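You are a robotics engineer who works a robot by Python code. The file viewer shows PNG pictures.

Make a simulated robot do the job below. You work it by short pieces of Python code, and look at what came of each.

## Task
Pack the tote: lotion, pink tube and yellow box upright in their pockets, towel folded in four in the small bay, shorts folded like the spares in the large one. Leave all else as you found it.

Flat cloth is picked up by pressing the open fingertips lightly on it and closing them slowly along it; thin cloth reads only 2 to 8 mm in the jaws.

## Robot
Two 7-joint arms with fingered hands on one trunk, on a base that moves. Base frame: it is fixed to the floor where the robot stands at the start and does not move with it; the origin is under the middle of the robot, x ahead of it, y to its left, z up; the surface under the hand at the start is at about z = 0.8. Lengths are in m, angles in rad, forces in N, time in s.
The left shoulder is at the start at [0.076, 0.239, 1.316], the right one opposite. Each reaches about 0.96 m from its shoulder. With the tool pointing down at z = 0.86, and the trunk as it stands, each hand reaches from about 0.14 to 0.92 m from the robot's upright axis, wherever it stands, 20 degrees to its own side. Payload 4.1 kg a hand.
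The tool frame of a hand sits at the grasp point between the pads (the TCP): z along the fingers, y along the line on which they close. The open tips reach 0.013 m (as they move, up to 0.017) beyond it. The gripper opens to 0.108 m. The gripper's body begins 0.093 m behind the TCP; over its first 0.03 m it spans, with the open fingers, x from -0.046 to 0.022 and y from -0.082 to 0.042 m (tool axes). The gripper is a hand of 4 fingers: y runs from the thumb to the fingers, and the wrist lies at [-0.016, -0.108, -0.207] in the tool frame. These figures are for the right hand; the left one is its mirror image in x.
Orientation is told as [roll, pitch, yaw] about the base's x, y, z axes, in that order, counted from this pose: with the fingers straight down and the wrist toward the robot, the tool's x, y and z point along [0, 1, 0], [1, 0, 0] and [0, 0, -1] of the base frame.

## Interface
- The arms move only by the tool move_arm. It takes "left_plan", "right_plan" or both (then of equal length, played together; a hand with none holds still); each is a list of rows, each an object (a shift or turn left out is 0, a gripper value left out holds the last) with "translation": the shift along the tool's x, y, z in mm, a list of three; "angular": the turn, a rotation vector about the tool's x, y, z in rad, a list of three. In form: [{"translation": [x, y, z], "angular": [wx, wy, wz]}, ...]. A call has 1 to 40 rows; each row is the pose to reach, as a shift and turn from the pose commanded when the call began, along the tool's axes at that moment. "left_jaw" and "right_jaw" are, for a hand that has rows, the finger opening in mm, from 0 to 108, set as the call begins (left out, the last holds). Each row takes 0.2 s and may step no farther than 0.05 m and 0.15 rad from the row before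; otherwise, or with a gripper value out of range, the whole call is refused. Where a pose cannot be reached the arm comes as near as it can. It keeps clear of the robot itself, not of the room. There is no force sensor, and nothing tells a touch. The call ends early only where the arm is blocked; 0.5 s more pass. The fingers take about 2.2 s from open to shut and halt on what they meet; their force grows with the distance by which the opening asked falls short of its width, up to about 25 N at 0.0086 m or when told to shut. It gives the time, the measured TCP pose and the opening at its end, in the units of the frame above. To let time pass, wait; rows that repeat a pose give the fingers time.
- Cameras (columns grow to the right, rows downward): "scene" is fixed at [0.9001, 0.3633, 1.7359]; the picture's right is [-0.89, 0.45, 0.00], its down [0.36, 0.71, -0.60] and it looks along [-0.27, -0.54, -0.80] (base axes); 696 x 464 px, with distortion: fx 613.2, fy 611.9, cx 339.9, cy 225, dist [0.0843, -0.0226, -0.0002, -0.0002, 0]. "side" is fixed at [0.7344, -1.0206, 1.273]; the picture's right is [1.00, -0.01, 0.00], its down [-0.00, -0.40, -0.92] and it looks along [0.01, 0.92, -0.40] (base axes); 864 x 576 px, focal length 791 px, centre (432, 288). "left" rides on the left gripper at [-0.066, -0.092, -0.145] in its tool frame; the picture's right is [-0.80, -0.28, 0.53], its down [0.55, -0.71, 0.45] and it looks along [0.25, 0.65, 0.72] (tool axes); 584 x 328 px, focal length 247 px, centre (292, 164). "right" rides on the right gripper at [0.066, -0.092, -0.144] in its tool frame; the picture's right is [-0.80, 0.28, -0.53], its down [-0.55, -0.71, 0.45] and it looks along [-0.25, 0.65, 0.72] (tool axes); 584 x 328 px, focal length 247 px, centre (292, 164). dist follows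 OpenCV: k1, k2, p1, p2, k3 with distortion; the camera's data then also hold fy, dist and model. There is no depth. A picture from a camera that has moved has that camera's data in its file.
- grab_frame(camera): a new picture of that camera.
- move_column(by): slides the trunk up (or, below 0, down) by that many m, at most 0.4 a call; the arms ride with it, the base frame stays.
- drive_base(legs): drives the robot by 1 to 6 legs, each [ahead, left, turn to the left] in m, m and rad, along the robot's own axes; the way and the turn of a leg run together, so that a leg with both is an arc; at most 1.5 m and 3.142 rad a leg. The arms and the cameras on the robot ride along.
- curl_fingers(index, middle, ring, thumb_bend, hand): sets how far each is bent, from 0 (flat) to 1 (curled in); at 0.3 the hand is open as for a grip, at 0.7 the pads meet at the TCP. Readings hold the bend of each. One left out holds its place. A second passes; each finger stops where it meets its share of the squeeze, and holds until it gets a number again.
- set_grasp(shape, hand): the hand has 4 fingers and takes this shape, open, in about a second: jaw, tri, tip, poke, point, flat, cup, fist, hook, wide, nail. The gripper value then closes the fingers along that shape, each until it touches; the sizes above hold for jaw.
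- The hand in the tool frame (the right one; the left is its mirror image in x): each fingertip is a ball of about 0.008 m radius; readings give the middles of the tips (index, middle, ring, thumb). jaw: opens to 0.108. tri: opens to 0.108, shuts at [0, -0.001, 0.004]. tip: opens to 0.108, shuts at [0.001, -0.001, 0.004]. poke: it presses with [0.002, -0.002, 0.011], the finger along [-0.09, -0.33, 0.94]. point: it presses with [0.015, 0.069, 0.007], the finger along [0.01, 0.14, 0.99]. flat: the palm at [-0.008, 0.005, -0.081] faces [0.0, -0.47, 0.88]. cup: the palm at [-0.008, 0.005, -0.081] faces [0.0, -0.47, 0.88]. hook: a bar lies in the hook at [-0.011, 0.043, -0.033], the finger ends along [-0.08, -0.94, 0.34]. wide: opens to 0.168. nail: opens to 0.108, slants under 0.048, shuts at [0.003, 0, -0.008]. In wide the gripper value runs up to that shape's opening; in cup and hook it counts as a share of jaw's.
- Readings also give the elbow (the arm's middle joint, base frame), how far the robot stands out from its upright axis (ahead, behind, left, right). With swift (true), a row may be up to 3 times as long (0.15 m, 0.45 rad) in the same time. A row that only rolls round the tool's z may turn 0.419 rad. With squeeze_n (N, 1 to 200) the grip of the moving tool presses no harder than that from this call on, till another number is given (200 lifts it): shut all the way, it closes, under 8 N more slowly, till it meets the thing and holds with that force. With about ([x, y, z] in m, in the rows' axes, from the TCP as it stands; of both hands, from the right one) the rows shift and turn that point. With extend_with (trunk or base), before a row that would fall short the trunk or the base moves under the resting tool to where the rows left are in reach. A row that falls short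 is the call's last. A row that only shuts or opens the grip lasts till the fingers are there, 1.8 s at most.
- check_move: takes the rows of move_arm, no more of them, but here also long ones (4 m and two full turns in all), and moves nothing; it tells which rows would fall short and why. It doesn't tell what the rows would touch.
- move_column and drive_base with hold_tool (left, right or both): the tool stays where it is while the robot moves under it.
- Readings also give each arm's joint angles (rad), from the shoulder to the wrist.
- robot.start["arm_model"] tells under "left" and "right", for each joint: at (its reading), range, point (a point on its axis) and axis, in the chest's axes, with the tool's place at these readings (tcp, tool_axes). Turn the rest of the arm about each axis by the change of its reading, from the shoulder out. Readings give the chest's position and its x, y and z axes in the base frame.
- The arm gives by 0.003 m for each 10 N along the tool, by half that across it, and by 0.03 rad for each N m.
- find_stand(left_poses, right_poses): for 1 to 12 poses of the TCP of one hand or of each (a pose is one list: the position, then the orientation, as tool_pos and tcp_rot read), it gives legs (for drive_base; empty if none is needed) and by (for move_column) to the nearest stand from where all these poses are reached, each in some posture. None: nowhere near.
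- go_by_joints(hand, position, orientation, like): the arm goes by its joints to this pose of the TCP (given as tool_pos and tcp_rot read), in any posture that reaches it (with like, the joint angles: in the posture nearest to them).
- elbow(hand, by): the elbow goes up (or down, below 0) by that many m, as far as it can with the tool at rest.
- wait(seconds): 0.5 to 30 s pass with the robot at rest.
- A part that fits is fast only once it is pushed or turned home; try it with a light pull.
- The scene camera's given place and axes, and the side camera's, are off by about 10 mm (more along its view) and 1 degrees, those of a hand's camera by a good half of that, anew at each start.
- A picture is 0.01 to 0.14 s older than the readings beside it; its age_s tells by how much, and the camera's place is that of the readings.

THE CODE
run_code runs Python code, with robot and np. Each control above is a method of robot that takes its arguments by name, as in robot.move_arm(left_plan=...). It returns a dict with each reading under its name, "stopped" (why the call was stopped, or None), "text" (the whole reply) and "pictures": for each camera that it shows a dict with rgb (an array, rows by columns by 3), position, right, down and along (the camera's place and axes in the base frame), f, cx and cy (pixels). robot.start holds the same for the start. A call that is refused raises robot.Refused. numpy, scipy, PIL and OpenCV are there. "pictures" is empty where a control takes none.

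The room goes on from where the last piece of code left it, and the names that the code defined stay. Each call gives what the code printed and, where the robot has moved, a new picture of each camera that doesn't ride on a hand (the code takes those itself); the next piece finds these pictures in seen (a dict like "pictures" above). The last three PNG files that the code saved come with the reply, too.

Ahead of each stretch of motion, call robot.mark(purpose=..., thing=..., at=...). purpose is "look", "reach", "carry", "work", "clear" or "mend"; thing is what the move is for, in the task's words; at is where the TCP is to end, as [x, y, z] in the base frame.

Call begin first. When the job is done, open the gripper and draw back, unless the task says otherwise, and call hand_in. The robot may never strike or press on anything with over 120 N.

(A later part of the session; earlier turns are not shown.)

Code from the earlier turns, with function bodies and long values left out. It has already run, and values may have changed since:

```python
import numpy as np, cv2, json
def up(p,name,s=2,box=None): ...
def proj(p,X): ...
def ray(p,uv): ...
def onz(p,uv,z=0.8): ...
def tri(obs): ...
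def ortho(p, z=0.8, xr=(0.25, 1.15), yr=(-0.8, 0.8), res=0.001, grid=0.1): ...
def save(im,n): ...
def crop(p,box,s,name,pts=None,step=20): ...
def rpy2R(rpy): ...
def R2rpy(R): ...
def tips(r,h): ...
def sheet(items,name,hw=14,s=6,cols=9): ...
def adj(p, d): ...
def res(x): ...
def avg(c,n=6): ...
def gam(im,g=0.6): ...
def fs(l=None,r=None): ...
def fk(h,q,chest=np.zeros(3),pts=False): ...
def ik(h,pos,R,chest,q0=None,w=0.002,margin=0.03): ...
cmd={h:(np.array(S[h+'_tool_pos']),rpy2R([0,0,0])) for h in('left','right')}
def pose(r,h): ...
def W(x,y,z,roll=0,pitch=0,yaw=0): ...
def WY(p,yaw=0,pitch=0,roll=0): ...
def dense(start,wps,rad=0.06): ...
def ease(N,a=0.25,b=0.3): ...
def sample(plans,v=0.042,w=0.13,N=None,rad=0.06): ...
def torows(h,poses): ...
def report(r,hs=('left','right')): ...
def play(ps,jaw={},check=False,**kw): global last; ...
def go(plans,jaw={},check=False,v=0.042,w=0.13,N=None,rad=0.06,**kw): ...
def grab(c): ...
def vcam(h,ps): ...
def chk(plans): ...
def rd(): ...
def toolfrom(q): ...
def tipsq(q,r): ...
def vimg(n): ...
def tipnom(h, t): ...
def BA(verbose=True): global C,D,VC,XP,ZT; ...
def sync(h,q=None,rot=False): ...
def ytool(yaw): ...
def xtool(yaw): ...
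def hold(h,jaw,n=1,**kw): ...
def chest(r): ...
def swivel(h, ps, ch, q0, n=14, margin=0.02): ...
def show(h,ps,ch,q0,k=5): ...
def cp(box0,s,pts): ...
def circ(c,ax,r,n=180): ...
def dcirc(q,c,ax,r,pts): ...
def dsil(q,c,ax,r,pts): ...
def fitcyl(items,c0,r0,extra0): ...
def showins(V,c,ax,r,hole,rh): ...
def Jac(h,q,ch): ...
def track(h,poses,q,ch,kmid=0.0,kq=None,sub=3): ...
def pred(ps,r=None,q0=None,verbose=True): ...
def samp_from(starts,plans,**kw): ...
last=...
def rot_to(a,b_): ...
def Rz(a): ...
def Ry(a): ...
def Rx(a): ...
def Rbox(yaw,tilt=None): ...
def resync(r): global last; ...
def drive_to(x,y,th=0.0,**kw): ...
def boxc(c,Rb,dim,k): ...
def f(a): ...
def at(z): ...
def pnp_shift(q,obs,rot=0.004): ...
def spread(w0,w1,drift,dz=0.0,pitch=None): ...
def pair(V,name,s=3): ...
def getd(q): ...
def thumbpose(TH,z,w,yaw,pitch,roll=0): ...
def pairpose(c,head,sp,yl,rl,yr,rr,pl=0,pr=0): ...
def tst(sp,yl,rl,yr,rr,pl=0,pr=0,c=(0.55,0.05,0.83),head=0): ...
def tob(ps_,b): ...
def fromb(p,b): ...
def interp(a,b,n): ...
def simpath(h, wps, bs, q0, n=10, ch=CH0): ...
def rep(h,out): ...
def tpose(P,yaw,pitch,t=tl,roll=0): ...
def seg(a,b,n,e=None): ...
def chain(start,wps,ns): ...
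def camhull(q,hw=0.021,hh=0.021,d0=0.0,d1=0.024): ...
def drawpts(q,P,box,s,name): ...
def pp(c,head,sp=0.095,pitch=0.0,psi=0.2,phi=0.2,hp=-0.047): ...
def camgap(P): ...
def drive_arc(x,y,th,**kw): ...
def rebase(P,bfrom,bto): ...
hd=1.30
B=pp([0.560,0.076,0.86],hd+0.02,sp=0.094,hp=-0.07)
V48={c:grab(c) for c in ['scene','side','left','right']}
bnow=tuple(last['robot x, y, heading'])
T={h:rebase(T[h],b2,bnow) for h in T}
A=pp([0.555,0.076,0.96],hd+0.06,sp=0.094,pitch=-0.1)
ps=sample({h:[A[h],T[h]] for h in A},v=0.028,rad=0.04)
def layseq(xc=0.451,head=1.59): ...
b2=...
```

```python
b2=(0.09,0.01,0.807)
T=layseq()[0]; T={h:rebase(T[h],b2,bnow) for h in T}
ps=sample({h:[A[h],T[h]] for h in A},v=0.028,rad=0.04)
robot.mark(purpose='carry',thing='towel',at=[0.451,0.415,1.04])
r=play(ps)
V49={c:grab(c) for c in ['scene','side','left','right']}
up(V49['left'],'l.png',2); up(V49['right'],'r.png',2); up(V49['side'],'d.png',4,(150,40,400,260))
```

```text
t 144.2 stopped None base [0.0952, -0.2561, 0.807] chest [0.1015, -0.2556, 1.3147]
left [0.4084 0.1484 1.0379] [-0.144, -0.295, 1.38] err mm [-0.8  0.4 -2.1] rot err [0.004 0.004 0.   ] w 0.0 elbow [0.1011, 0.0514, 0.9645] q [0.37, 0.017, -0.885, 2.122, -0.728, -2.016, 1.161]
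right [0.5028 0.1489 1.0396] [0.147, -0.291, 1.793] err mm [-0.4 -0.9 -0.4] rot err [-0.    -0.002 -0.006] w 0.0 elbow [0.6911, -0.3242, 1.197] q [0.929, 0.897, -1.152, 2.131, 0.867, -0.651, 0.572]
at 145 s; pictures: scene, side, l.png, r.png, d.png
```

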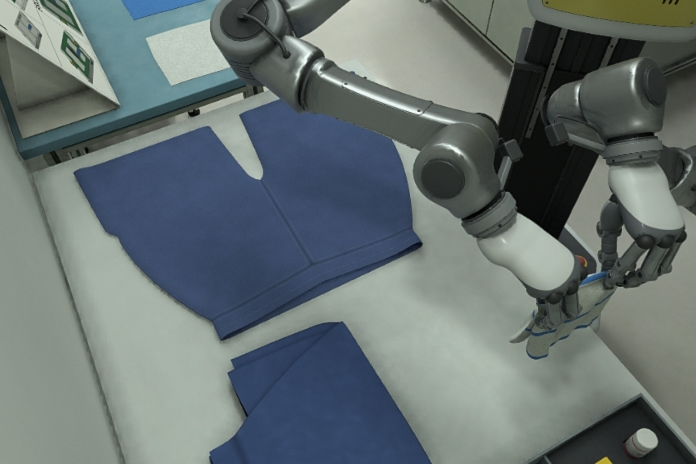

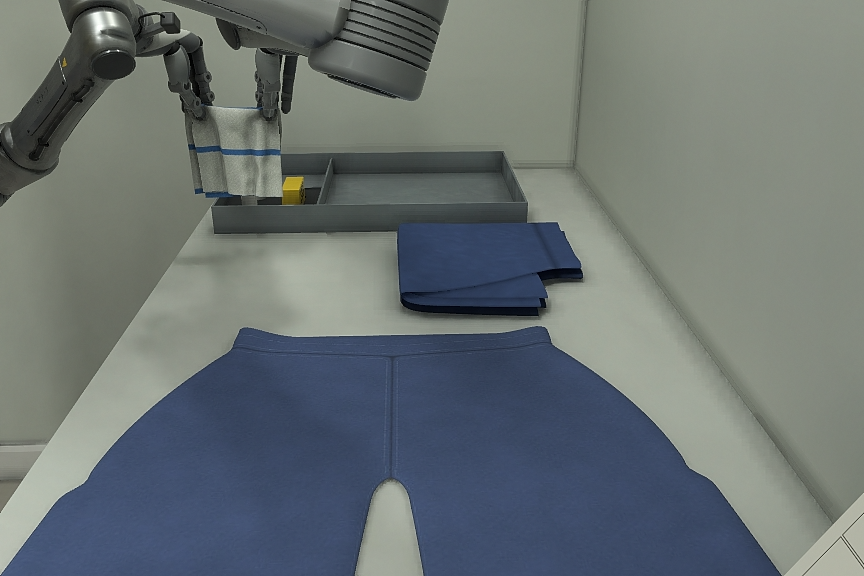

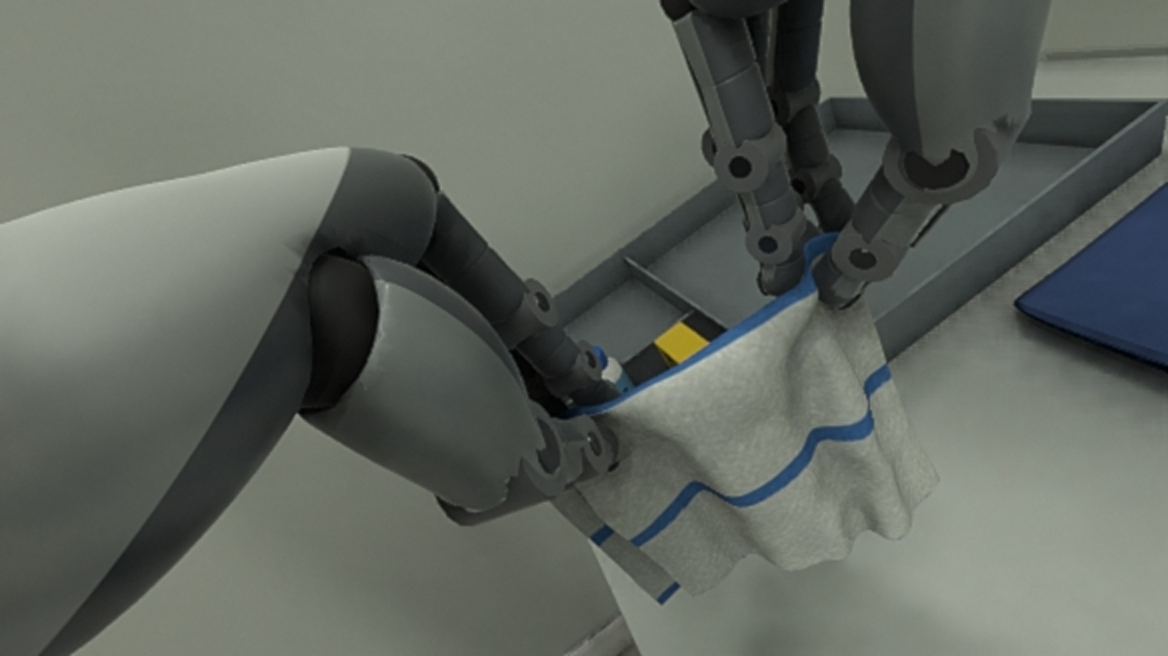

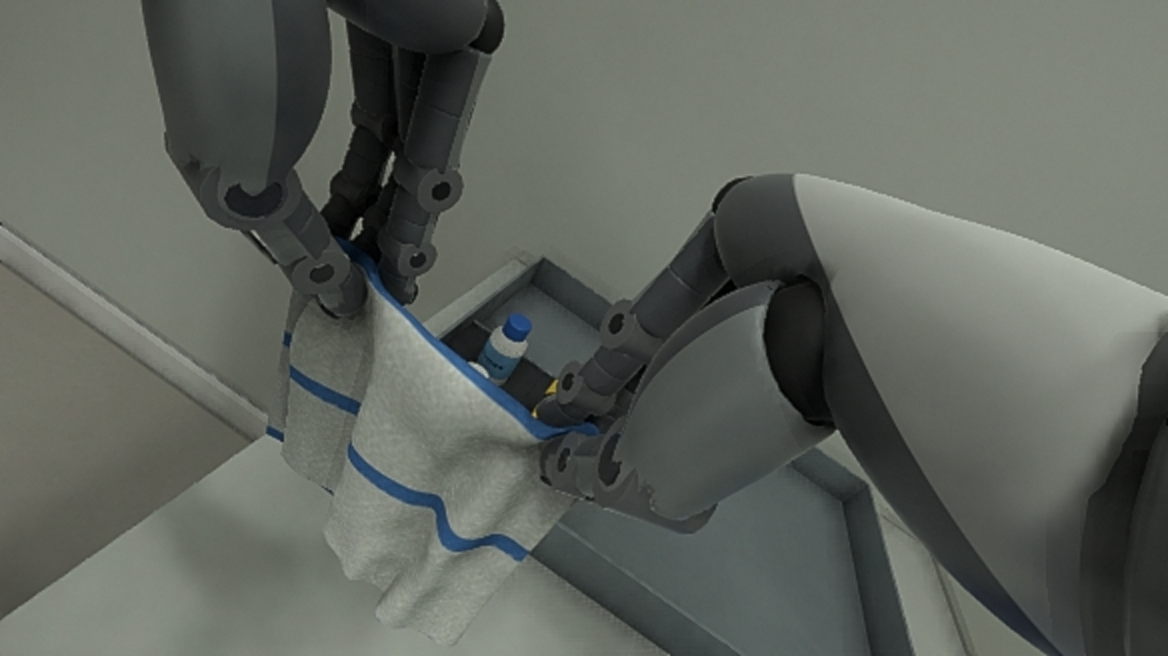

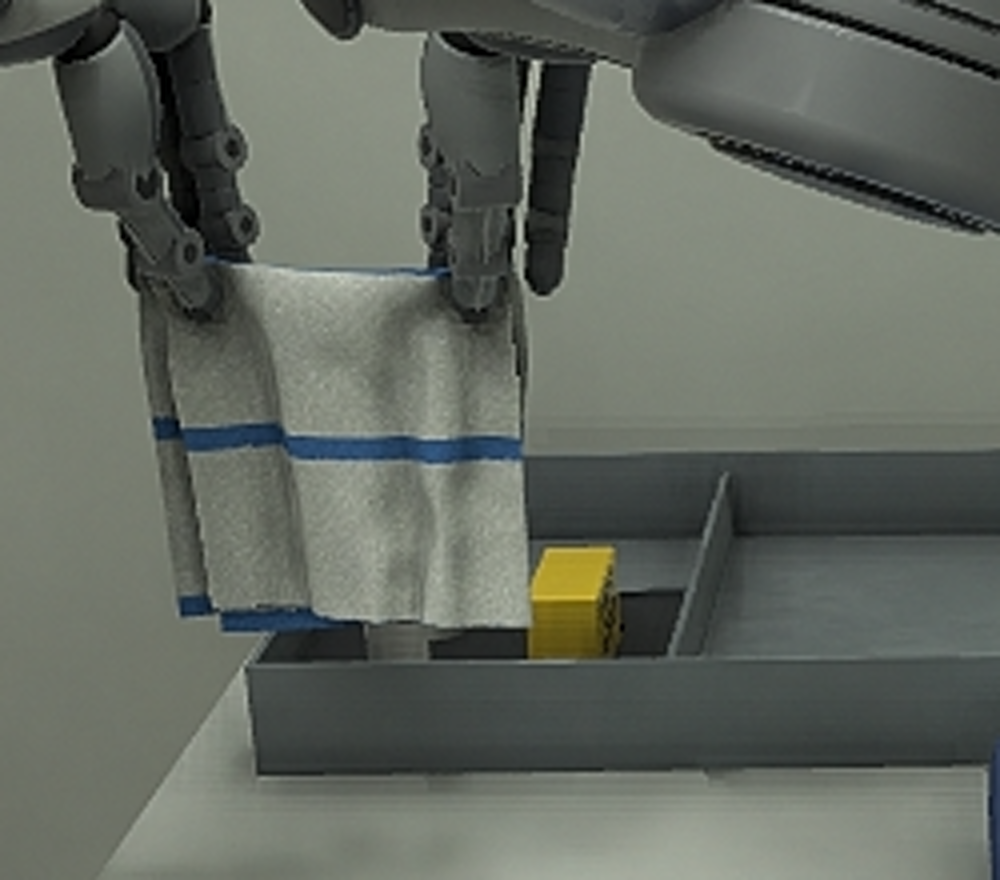

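```python
def ony(q,uv,y):
    d=np.array(ray(q,uv)); 
    if d.ndim>1 or len(d)==2: d=np.array(d[-1]) if d.ndim>1 else d
    p=np.array(q['position']); return p+d*(y-p[1])/d[1]
print(ray(V49['side'],(250,197)))
for n,uv in [('near bottom L',(202,192)),('near bottom R',(282,197)),('far bottom',(206,197.5)),('far L',(195,194)),('spine',(235,106.5))]:
    print(n,ony(V49['side'],uv,0.15))
```

```text
(array([ 0.7318, -1.0235,  1.2718]), array([-0.2133,  0.9309, -0.2964]))
near bottom L [0.3901 0.15   0.9064]
near bottom R [0.5122 0.15   0.8979]
far bottom [0.3952 0.15   0.8976]
far L [0.379  0.15   0.9033]
spine [0.4541 0.15   1.0369]
at 145 s; pictures: none, as the robot has not moved
```

```python
r=robot.move_column(by=0.025); resync(r)
r=drive_arc(*b2)
V50={c:grab(c) for c in ['scene','side','left','right']}
up(V50['left'],'l.png',2); up(V50['right'],'r.png',2); up(V50['side'],'d.png',4,(150,20,400,260))
```

```text
t 146.0 stopped None base [0.0952, -0.2561, 0.807] chest [0.1032, -0.2557, 1.3397]
left [0.4093 0.1485 1.0626] [-0.145, -0.297, 1.381] err mm [0. 0. 0.] rot err [0. 0. 0.] w 0.0 elbow [0.1008, 0.0529, 0.9886] q [0.37, 0.019, -0.887, 2.122, -0.728, -2.016, 1.162]
right [0.5047 0.1489 1.0629] [0.147, -0.291, 1.792] err mm [0. 0. 0.] rot err [0. 0. 0.] w 0.0002 elbow [0.691, -0.3278, 1.2251] q [0.929, 0.897, -1.154, 2.128, 0.869, -0.646, 0.569]
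[0.631, 0.289, 0.307, 0.546]
t 148.6 stopped None base [0.0908, 0.0117, 0.817] chest [0.0958, 0.0109, 1.3392]
left [0.4006 0.4178 1.063 ] [-0.146, -0.294, 1.384] err mm [0. 0. 0.] rot err [0. 0. 0.] w 0.0 elbow [0.0936, 0.3207, 0.9862] q [0.368, 0.019, -0.885, 2.126, -0.726, -2.014, 1.162]
right [0.4961 0.4189 1.0649] [0.147, -0.292, 1.798] err mm [0. 0. 0.] rot err [0. 0. 0.] w 0.0003 elbow [0.6883, -0.0544, 1.2246] q [0.929, 0.899, -1.154, 2.129, 0.867, -0.648, 0.571]
[0.631, 0.289, 0.307, 0.546]
at 149 s; pictures: scene, side, l.png, r.png, d.png
```

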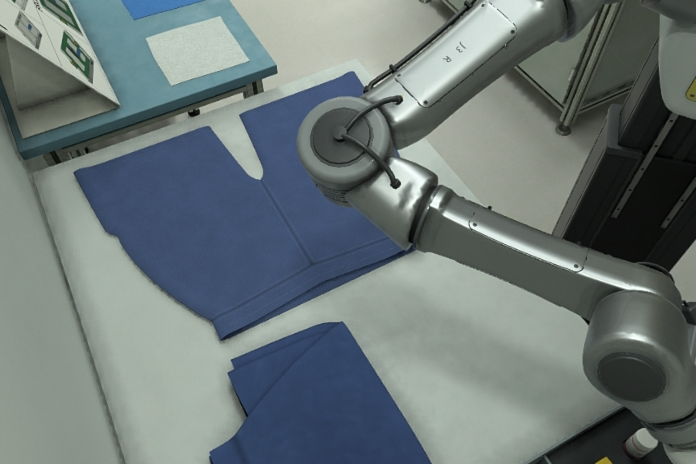

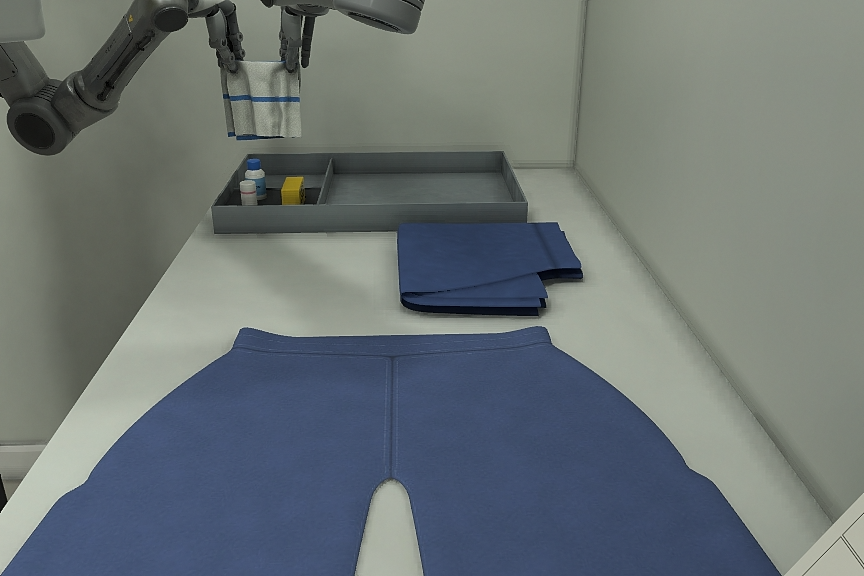

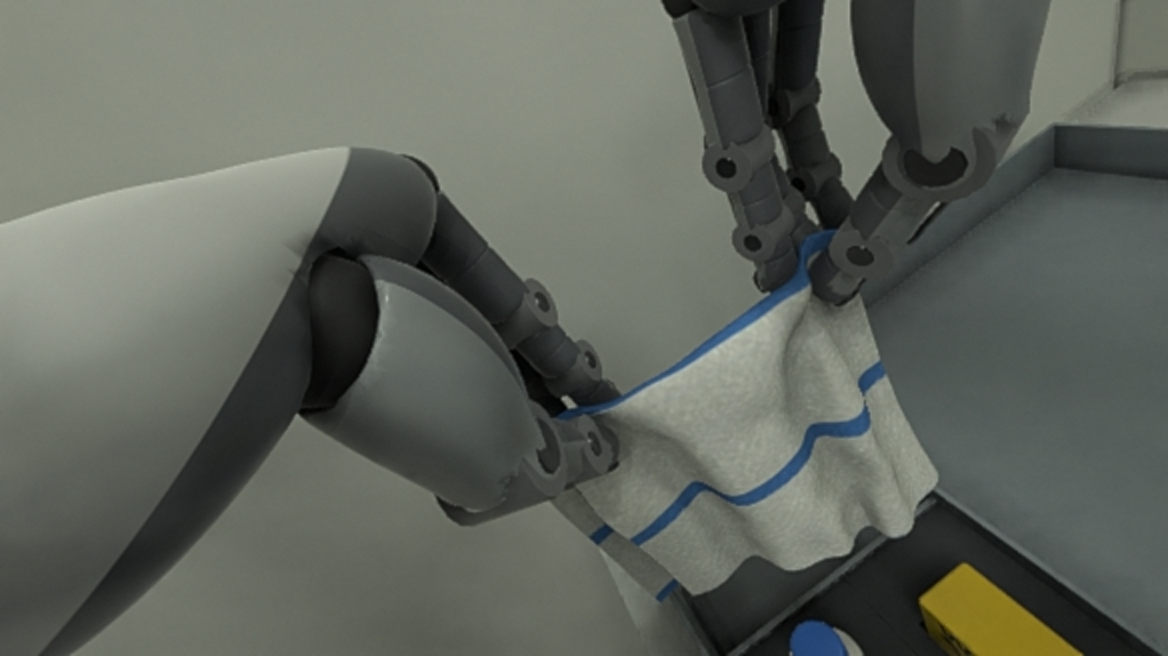

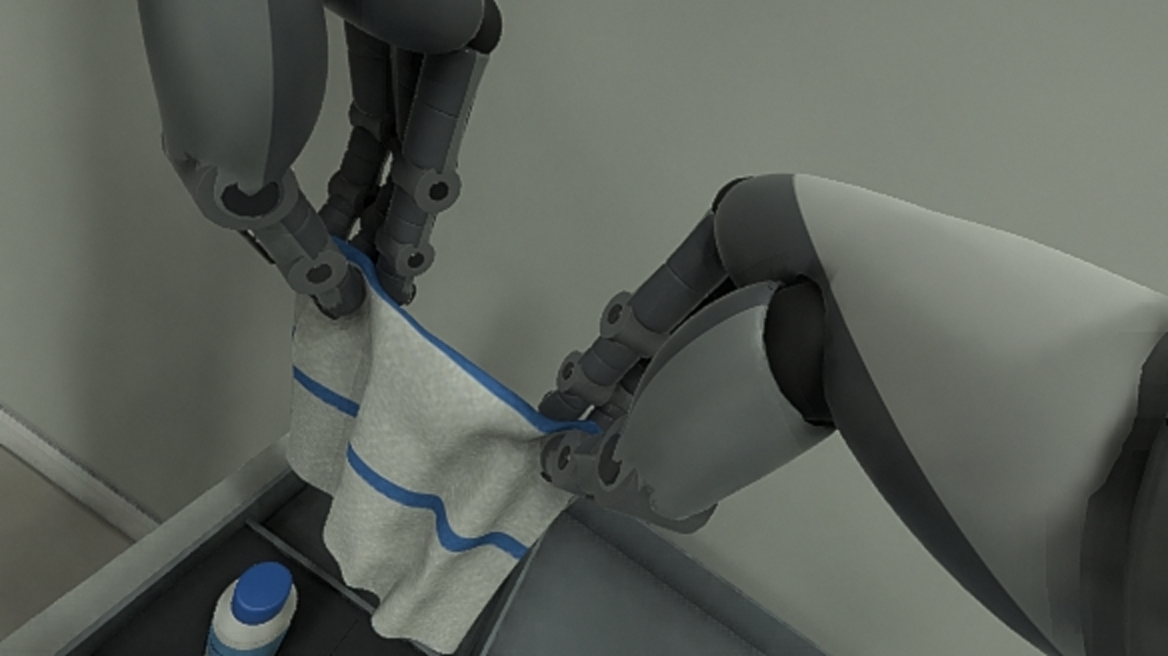

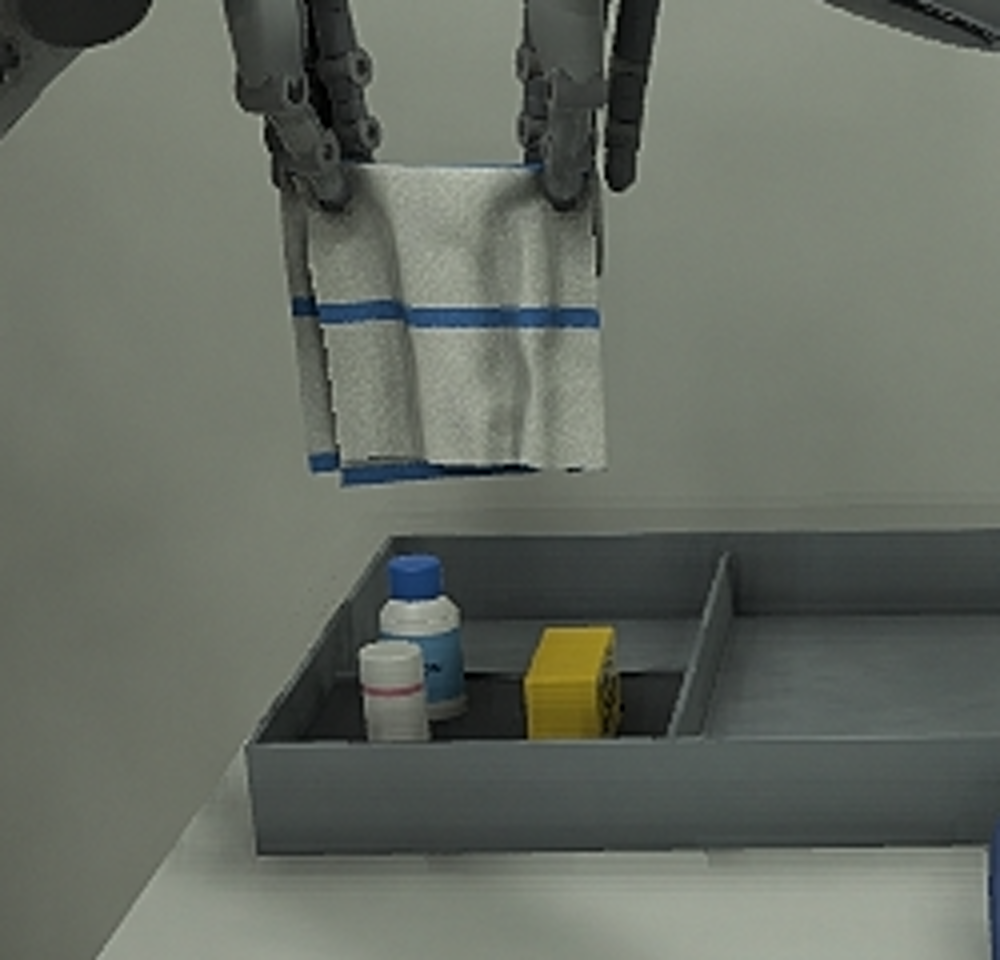

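```python
V=V50
print('near R corner',tri([(V['left'],(469,240)),(V['side'],(301.5,137))]))
print('near L corner',tri([(V['left'],(351,297)),(V['side'],(235,134.5)),(V['right'],(145,231))]))
print('far L corner',tri([(V['left'],(330,301)),(V['side'],(227.5,137.5))]))
print('lotion top',tri([(V['left'],(408,322)),(V['right'],(132,292)),(V['side'],(253.7,160.5))]))
crop(V49['right'],(200,100,480,300),4,'a.png',step=20)
crop(V['right'],(60,200,320,328),4,'b.png',step=20)
crop(V['left'],(280,200,540,328),4,'c.png',step=20)
```

```text
near R corner (array([0.5106, 0.3872, 0.9341]), [array([ 0.5, -1.1]), array([-0.5,  0.3])])
near L corner (array([0.3913, 0.4103, 0.9339]), [array([-3.5, -1.8]), array([2.2, 0.1]), array([-4.5,  1.6])])
far L corner (array([0.3715, 0.4198, 0.9264]), [array([-0.6,  0.6]), array([ 0.4, -0. ])])
lotion top (array([0.4224, 0.3802, 0.8941]), [array([-2.2, -0.9]), array([0.4, 2.9]), array([-0.6, -0.2])])
at 149 s; pictures: a.png, b.png, c.png
```

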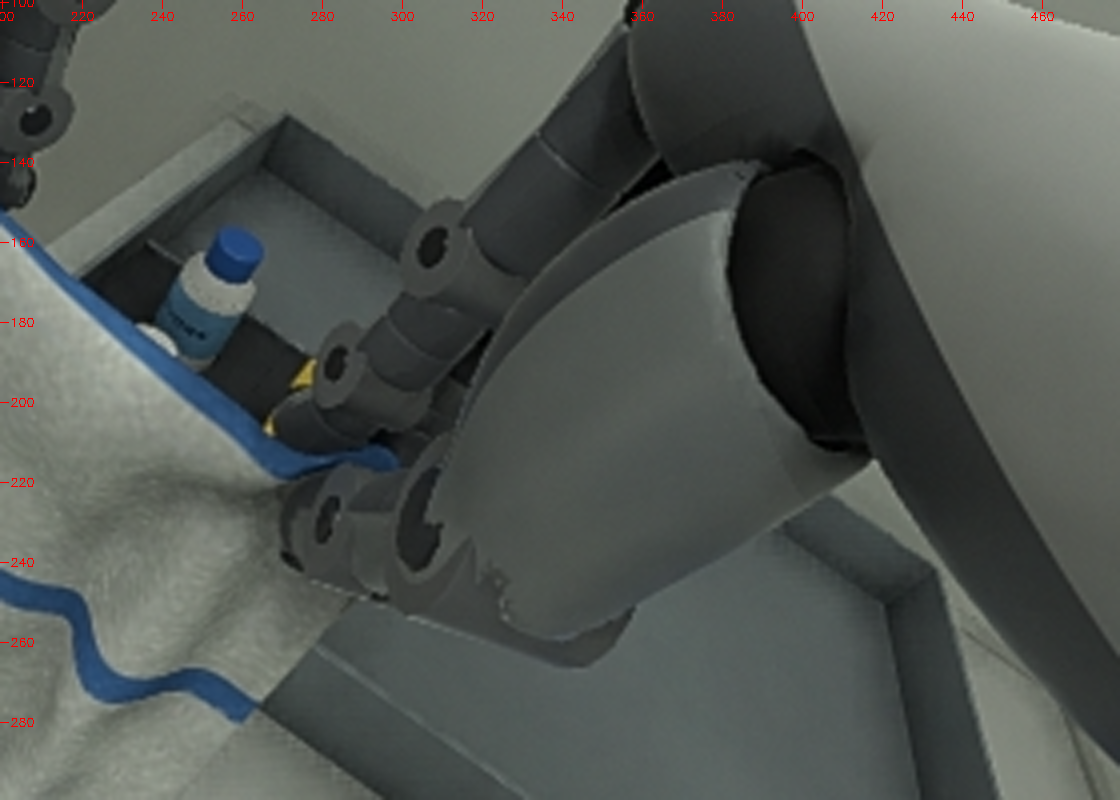

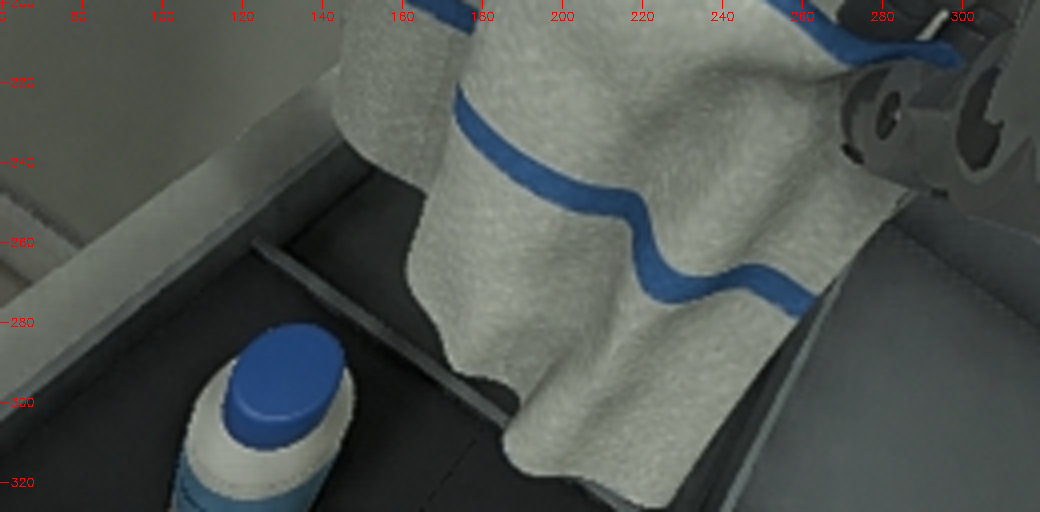

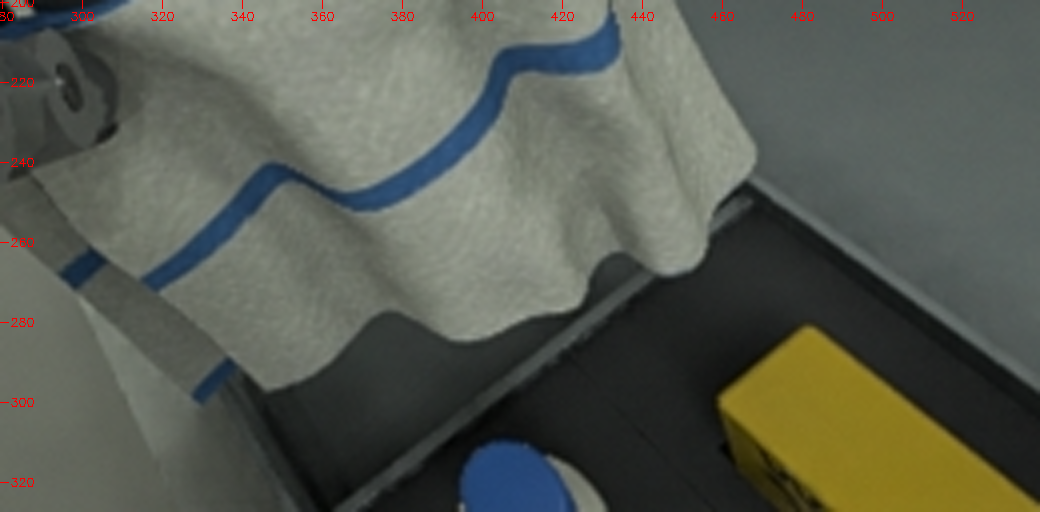

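```python
print('div L',onz(V['right'],(122.5,259.5),0.83),'div L(left)',onz(V['left'],(363,327),0.83),'div R',onz(V['left'],(467,249.5),0.83),'main',onz(V['left'],(466,244),0.84))
print('rim corner',tri([(V49['right'],(271.3,128)),(V['side'],(247.8,154))]))
print('floor corner',onz(V49['right'],(265,140.5),0.804))
print('front wall inner rim',onz(V['right'],(60+0/4,200+430/4),0.848),onz(V['right'],(60+340/4,200+140/4),0.848))
print('main div far',tri([(V49['left'],(313.5,129)),(V['side'],(331.5,158))]))
print('far rim R',tri([(V['left'],(527.5,62.5)),(V['side'],(503,151.5))]))
print(tips(last,'left'),tips(last,'right'))
```

```text
div L [0.3669 0.4249 0.83  ] div L(left) [0.3773 0.4243 0.83  ] div R [0.5385 0.4257 0.83  ] main [0.5397 0.427  0.84  ]
rim corner (array([0.3651, 0.5863, 0.8518]), [array([0.7, 0.4]), array([-1. ,  0.1])])
floor corner [0.3629 0.5942 0.804 ]
front wall inner rim [0.3716 0.3525 0.848 ] [0.3656 0.4562 0.848 ]
main div far (array([0.5384, 0.5859, 0.8413]), [array([ 0.1, -0.8]), array([-0.6,  0.8])])
far rim R (array([0.8975, 0.6126, 0.8474]), [array([ 0.1, -0.8]), array([-0.3,  0.6])])
[[0.4093 0.4187 1.0604]
 [0.3918 0.4208 1.0579]
 [0.3744 0.4236 1.0593]
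 [0.3991 0.406  1.056 ]] [[0.488  0.4172 1.0627]
 [0.5048 0.4223 1.0598]
 [0.5226 0.4263 1.0611]
 [0.4986 0.4048 1.0572]]
at 149 s; pictures: none, as the robot has not moved
```

```python
H_=1.595
wp=[(0.454,0.430,1.02,-0.18),(0.454,0.436,0.975,-0.06),(0.454,0.442,0.947,0.0),(0.453,0.49,0.932,0.03),(0.4525,0.53,0.90,0.06),(0.452,0.555,0.868,0.09),(0.4515,0.564,0.851,0.1)]
ns=[2,2,2,2,2,2,2]
ps={h:chain(cmd[h],[pp(w[:3],H_,sp=0.095,pitch=w[3])[h] for w in wp],ns) for h in ('left','right')}
chk(ps)
robot.mark(purpose='carry',thing='towel',at=[0.4515,0.564,0.851])
r=play(ps)
V51={c:grab(c) for c in ['scene','side','left','right']}
up(V51['left'],'l.png',2); up(V51['right'],'r.png',2); up(V51['side'],'d.png',5,(190,80,390,240))
```

```text
every row is in reach
t 155.7 stopped None base [0.0908, 0.0116, 0.817] chest [0.0967, 0.014, 1.3395]
left [0.406  0.5621 0.8512] [-0.222, 0.048, 1.393] err mm [ 2.  -0.8  0.2] rot err [ 0.003 -0.003 -0.002] w 0.0 elbow [0.0114, 0.3738, 0.9873] q [0.281, 0.251, -0.602, 1.705, -0.154, -1.412, 1.361]
right [0.4996 0.5652 0.8503] [0.221, 0.049, 1.793] err mm [ 0.6  0.1 -0.7] rot err [ 0.002  0.002 -0.002] w 0.0002 elbow [0.567, 0.1577, 1.1763] q [1.101, 0.26, -1.339, 1.042, 1.452, -0.679, -0.04]
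at 156 s; pictures: scene, side, l.png, r.png, d.png
```

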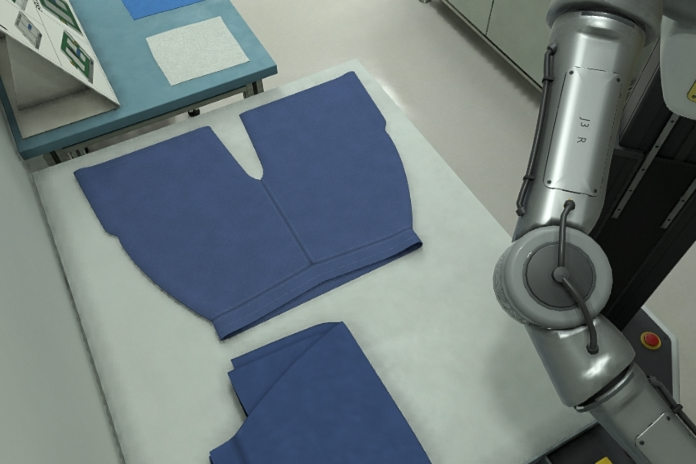

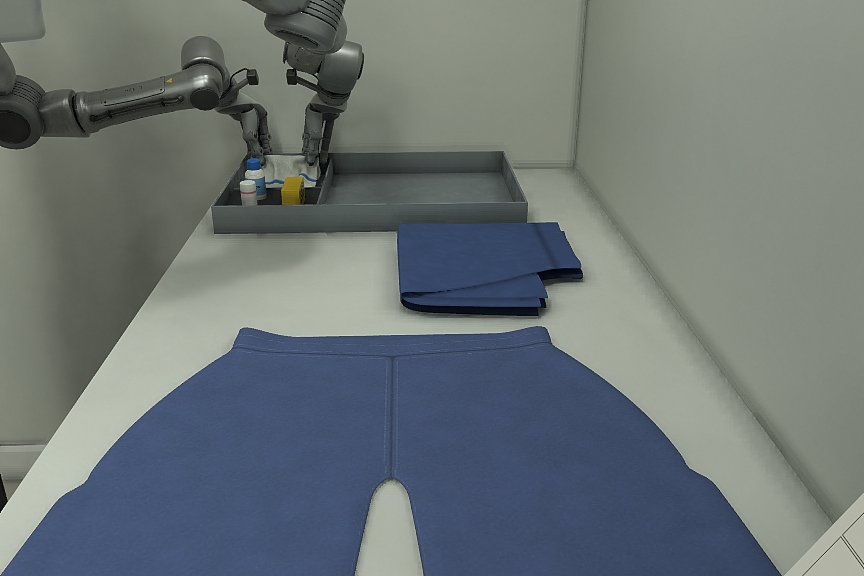

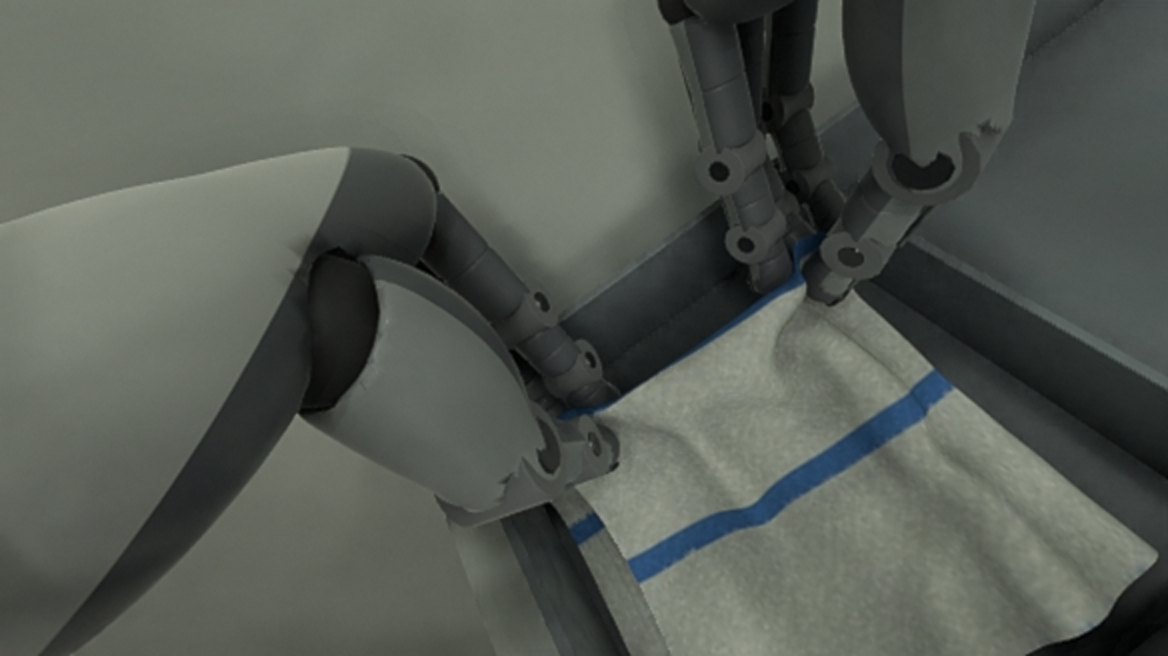

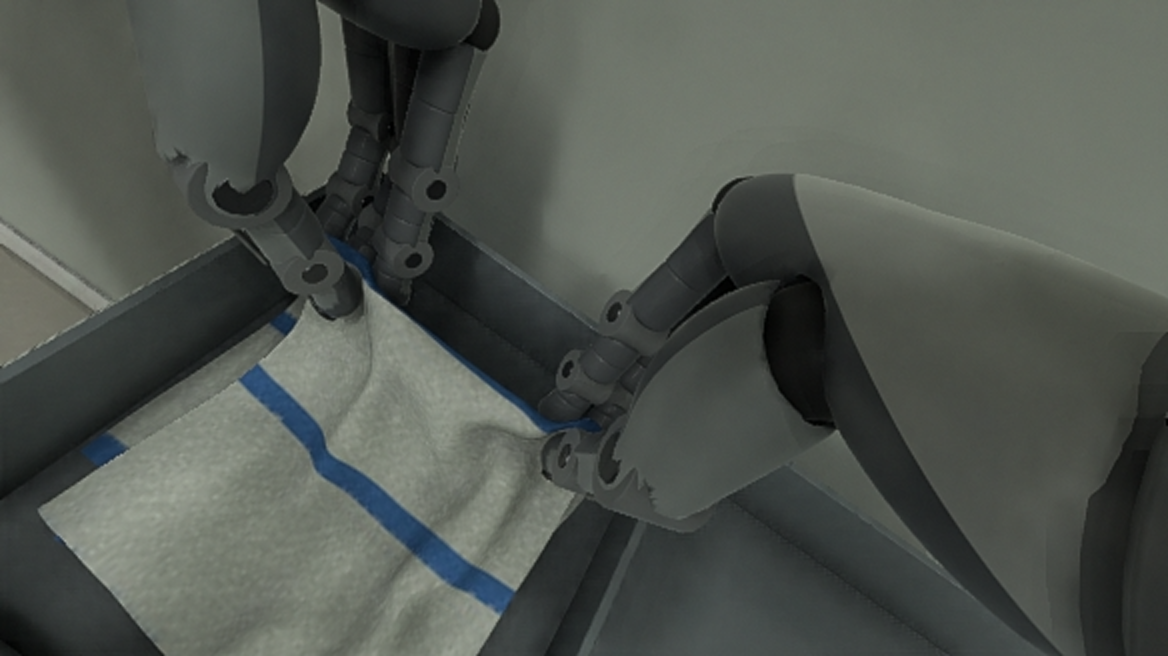

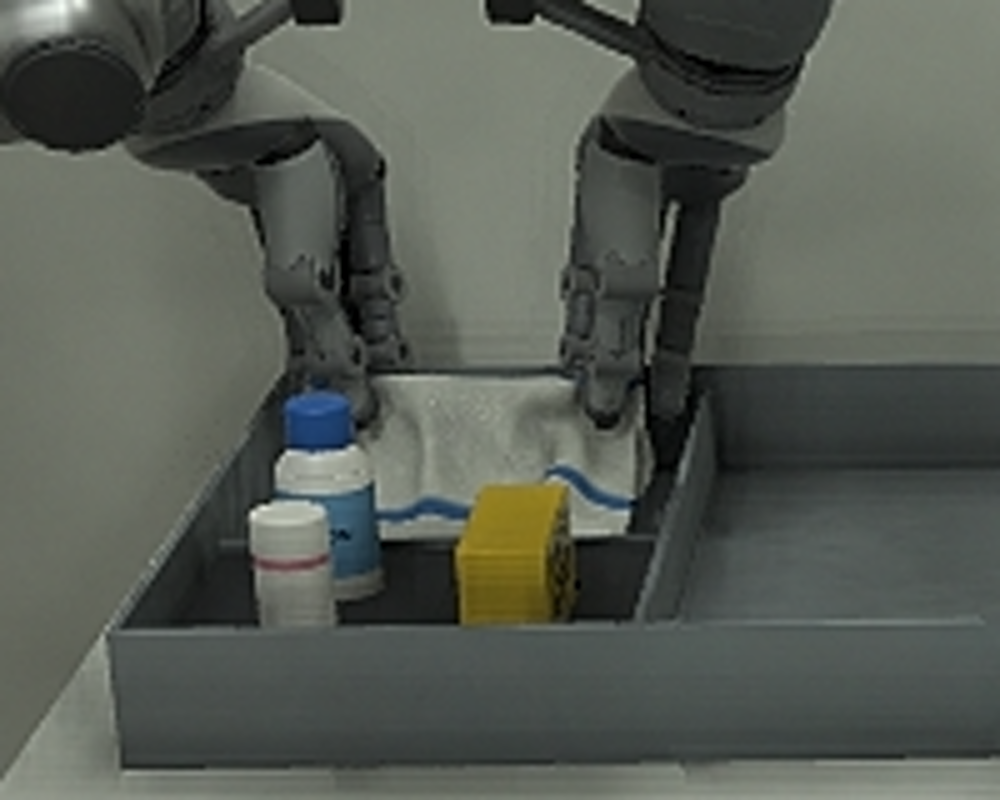

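```python
V=V51
print('top L',onz(V['right'],(19.5,255),0.809),'bot L',onz(V['right'],(41,225),0.805),onz(V['right'],(50,233),0.805),'top R',onz(V['left'],(579,278),0.81))
print('bot stripe',onz(V['right'],(136,160),0.807),onz(V['left'],(287,268),0.807))
a=ortho(V['right'],0.807,(0.34,0.56),(0.41,0.62),0.0003,0.02); save(gam(np.array(a)) if False else a,'a.png')
a=ortho(V['left'],0.807,(0.34,0.56),(0.41,0.62),0.0003,0.02); save(a,'b.png')
```

```text
top L [0.3817 0.4526 0.809 ] bot L [0.3714 0.4693 0.805 ] [0.3796 0.469  0.805 ] top R [0.5169 0.4411 0.81  ]
bot stripe [0.3729 0.5385 0.807 ] [0.3745 0.5404 0.807 ]
at 156 s; pictures: a.png, b.png
```

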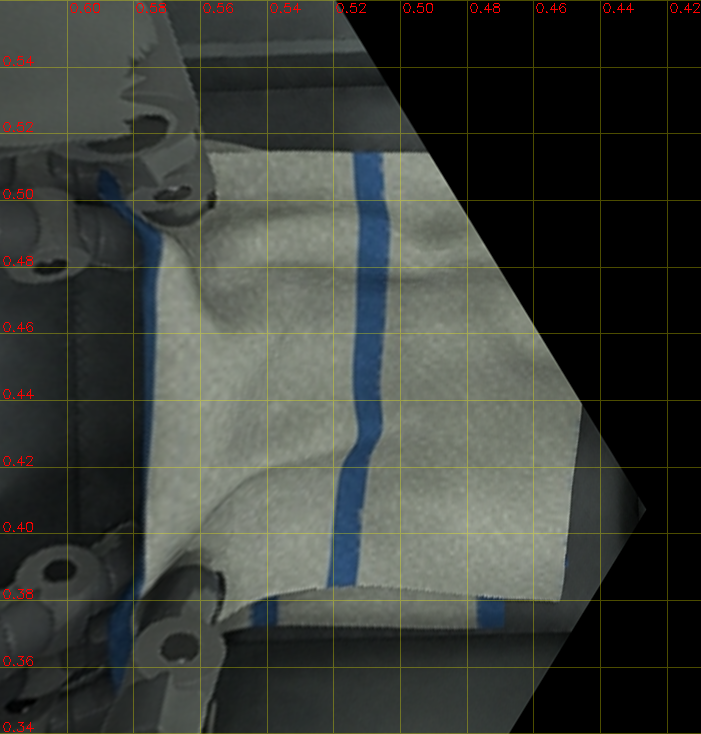

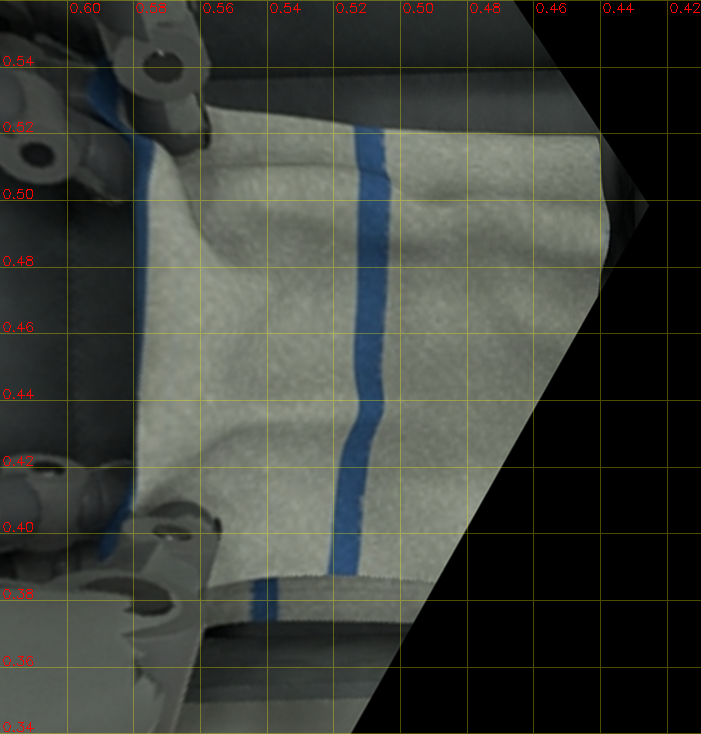

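```python
wp=[(0.452,0.52,0.895,0.05,0.095,0.2,0.2),(0.454,0.455,0.96,0.0,0.095,0.2,0.2),(0.455,0.432,0.974,-0.03,0.095,0.2,0.2),(0.455,0.430,0.946,-0.03,0.095,0.2,0.2),(0.455,0.46,0.935,-0.03,0.095,0.2,0.2),(0.454,0.51,0.884,-0.1,0.094,0.2,0.2),(0.452,0.545,0.846,-0.2,0.091,0.24,0.16)]
ns=[2,3,2,2,2,3,2]
ps={h:chain(cmd[h],[pp(w[:3],H_,sp=w[4],pitch=w[3],psi=w[5],phi=w[6])[h] for w in wp],ns) for h in ('left','right')}
print(min(camgap({'left':a,'right':b}) for a,b in zip(ps['left'],ps['right'])))
chk(ps)
robot.mark(purpose='mend',thing='towel',at=[0.452,0.545,0.846])
r=play(ps)
V52={c:grab(c) for c in ['side','left','right']}
up(V52['left'],'l.png',2); up(V52['right'],'r.png',2)
save(ortho(V52['right'],0.807,(0.34,0.56),(0.41,0.62),0.0003,0.02),'a.png')
print(tips(r,'left'),tips(r,'right'))
```

```text
0.021332390302675933
every row is in reach
t 159.7 stopped None base [0.0908, 0.0116, 0.817] chest [0.0965, 0.0143, 1.34]
left [0.4078 0.5432 0.846 ] [-0.11, -0.243, 1.346] err mm [ 1.3 -0.7  0. ] rot err [ 0.002  0.001 -0.002] w 0.0 elbow [-0.0, 0.3808, 0.9882] q [0.281, 0.29, -0.84, 1.651, -0.478, -1.405, 1.525]
right [0.4987 0.5455 0.8448] [0.109, -0.235, 1.844] err mm [ 1.2 -0.6 -1.2] rot err [-0.005 -0.004  0.001] w 0.0001 elbow [0.6011, 0.0867, 1.1461] q [0.951, 0.421, -1.384, 1.316, 1.089, -0.342, 0.117]
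[[0.4164 0.5437 0.843 ]
 [0.399  0.5467 0.8407]
 [0.3816 0.5496 0.8432]
 [0.4056 0.5304 0.8402]] [[0.4917 0.5443 0.8425]
 [0.5081 0.5481 0.8405]
 [0.5251 0.5537 0.842 ]
 [0.5016 0.5325 0.8393]]
at 160 s; pictures: scene, side, l.png, r.png, a.png
```

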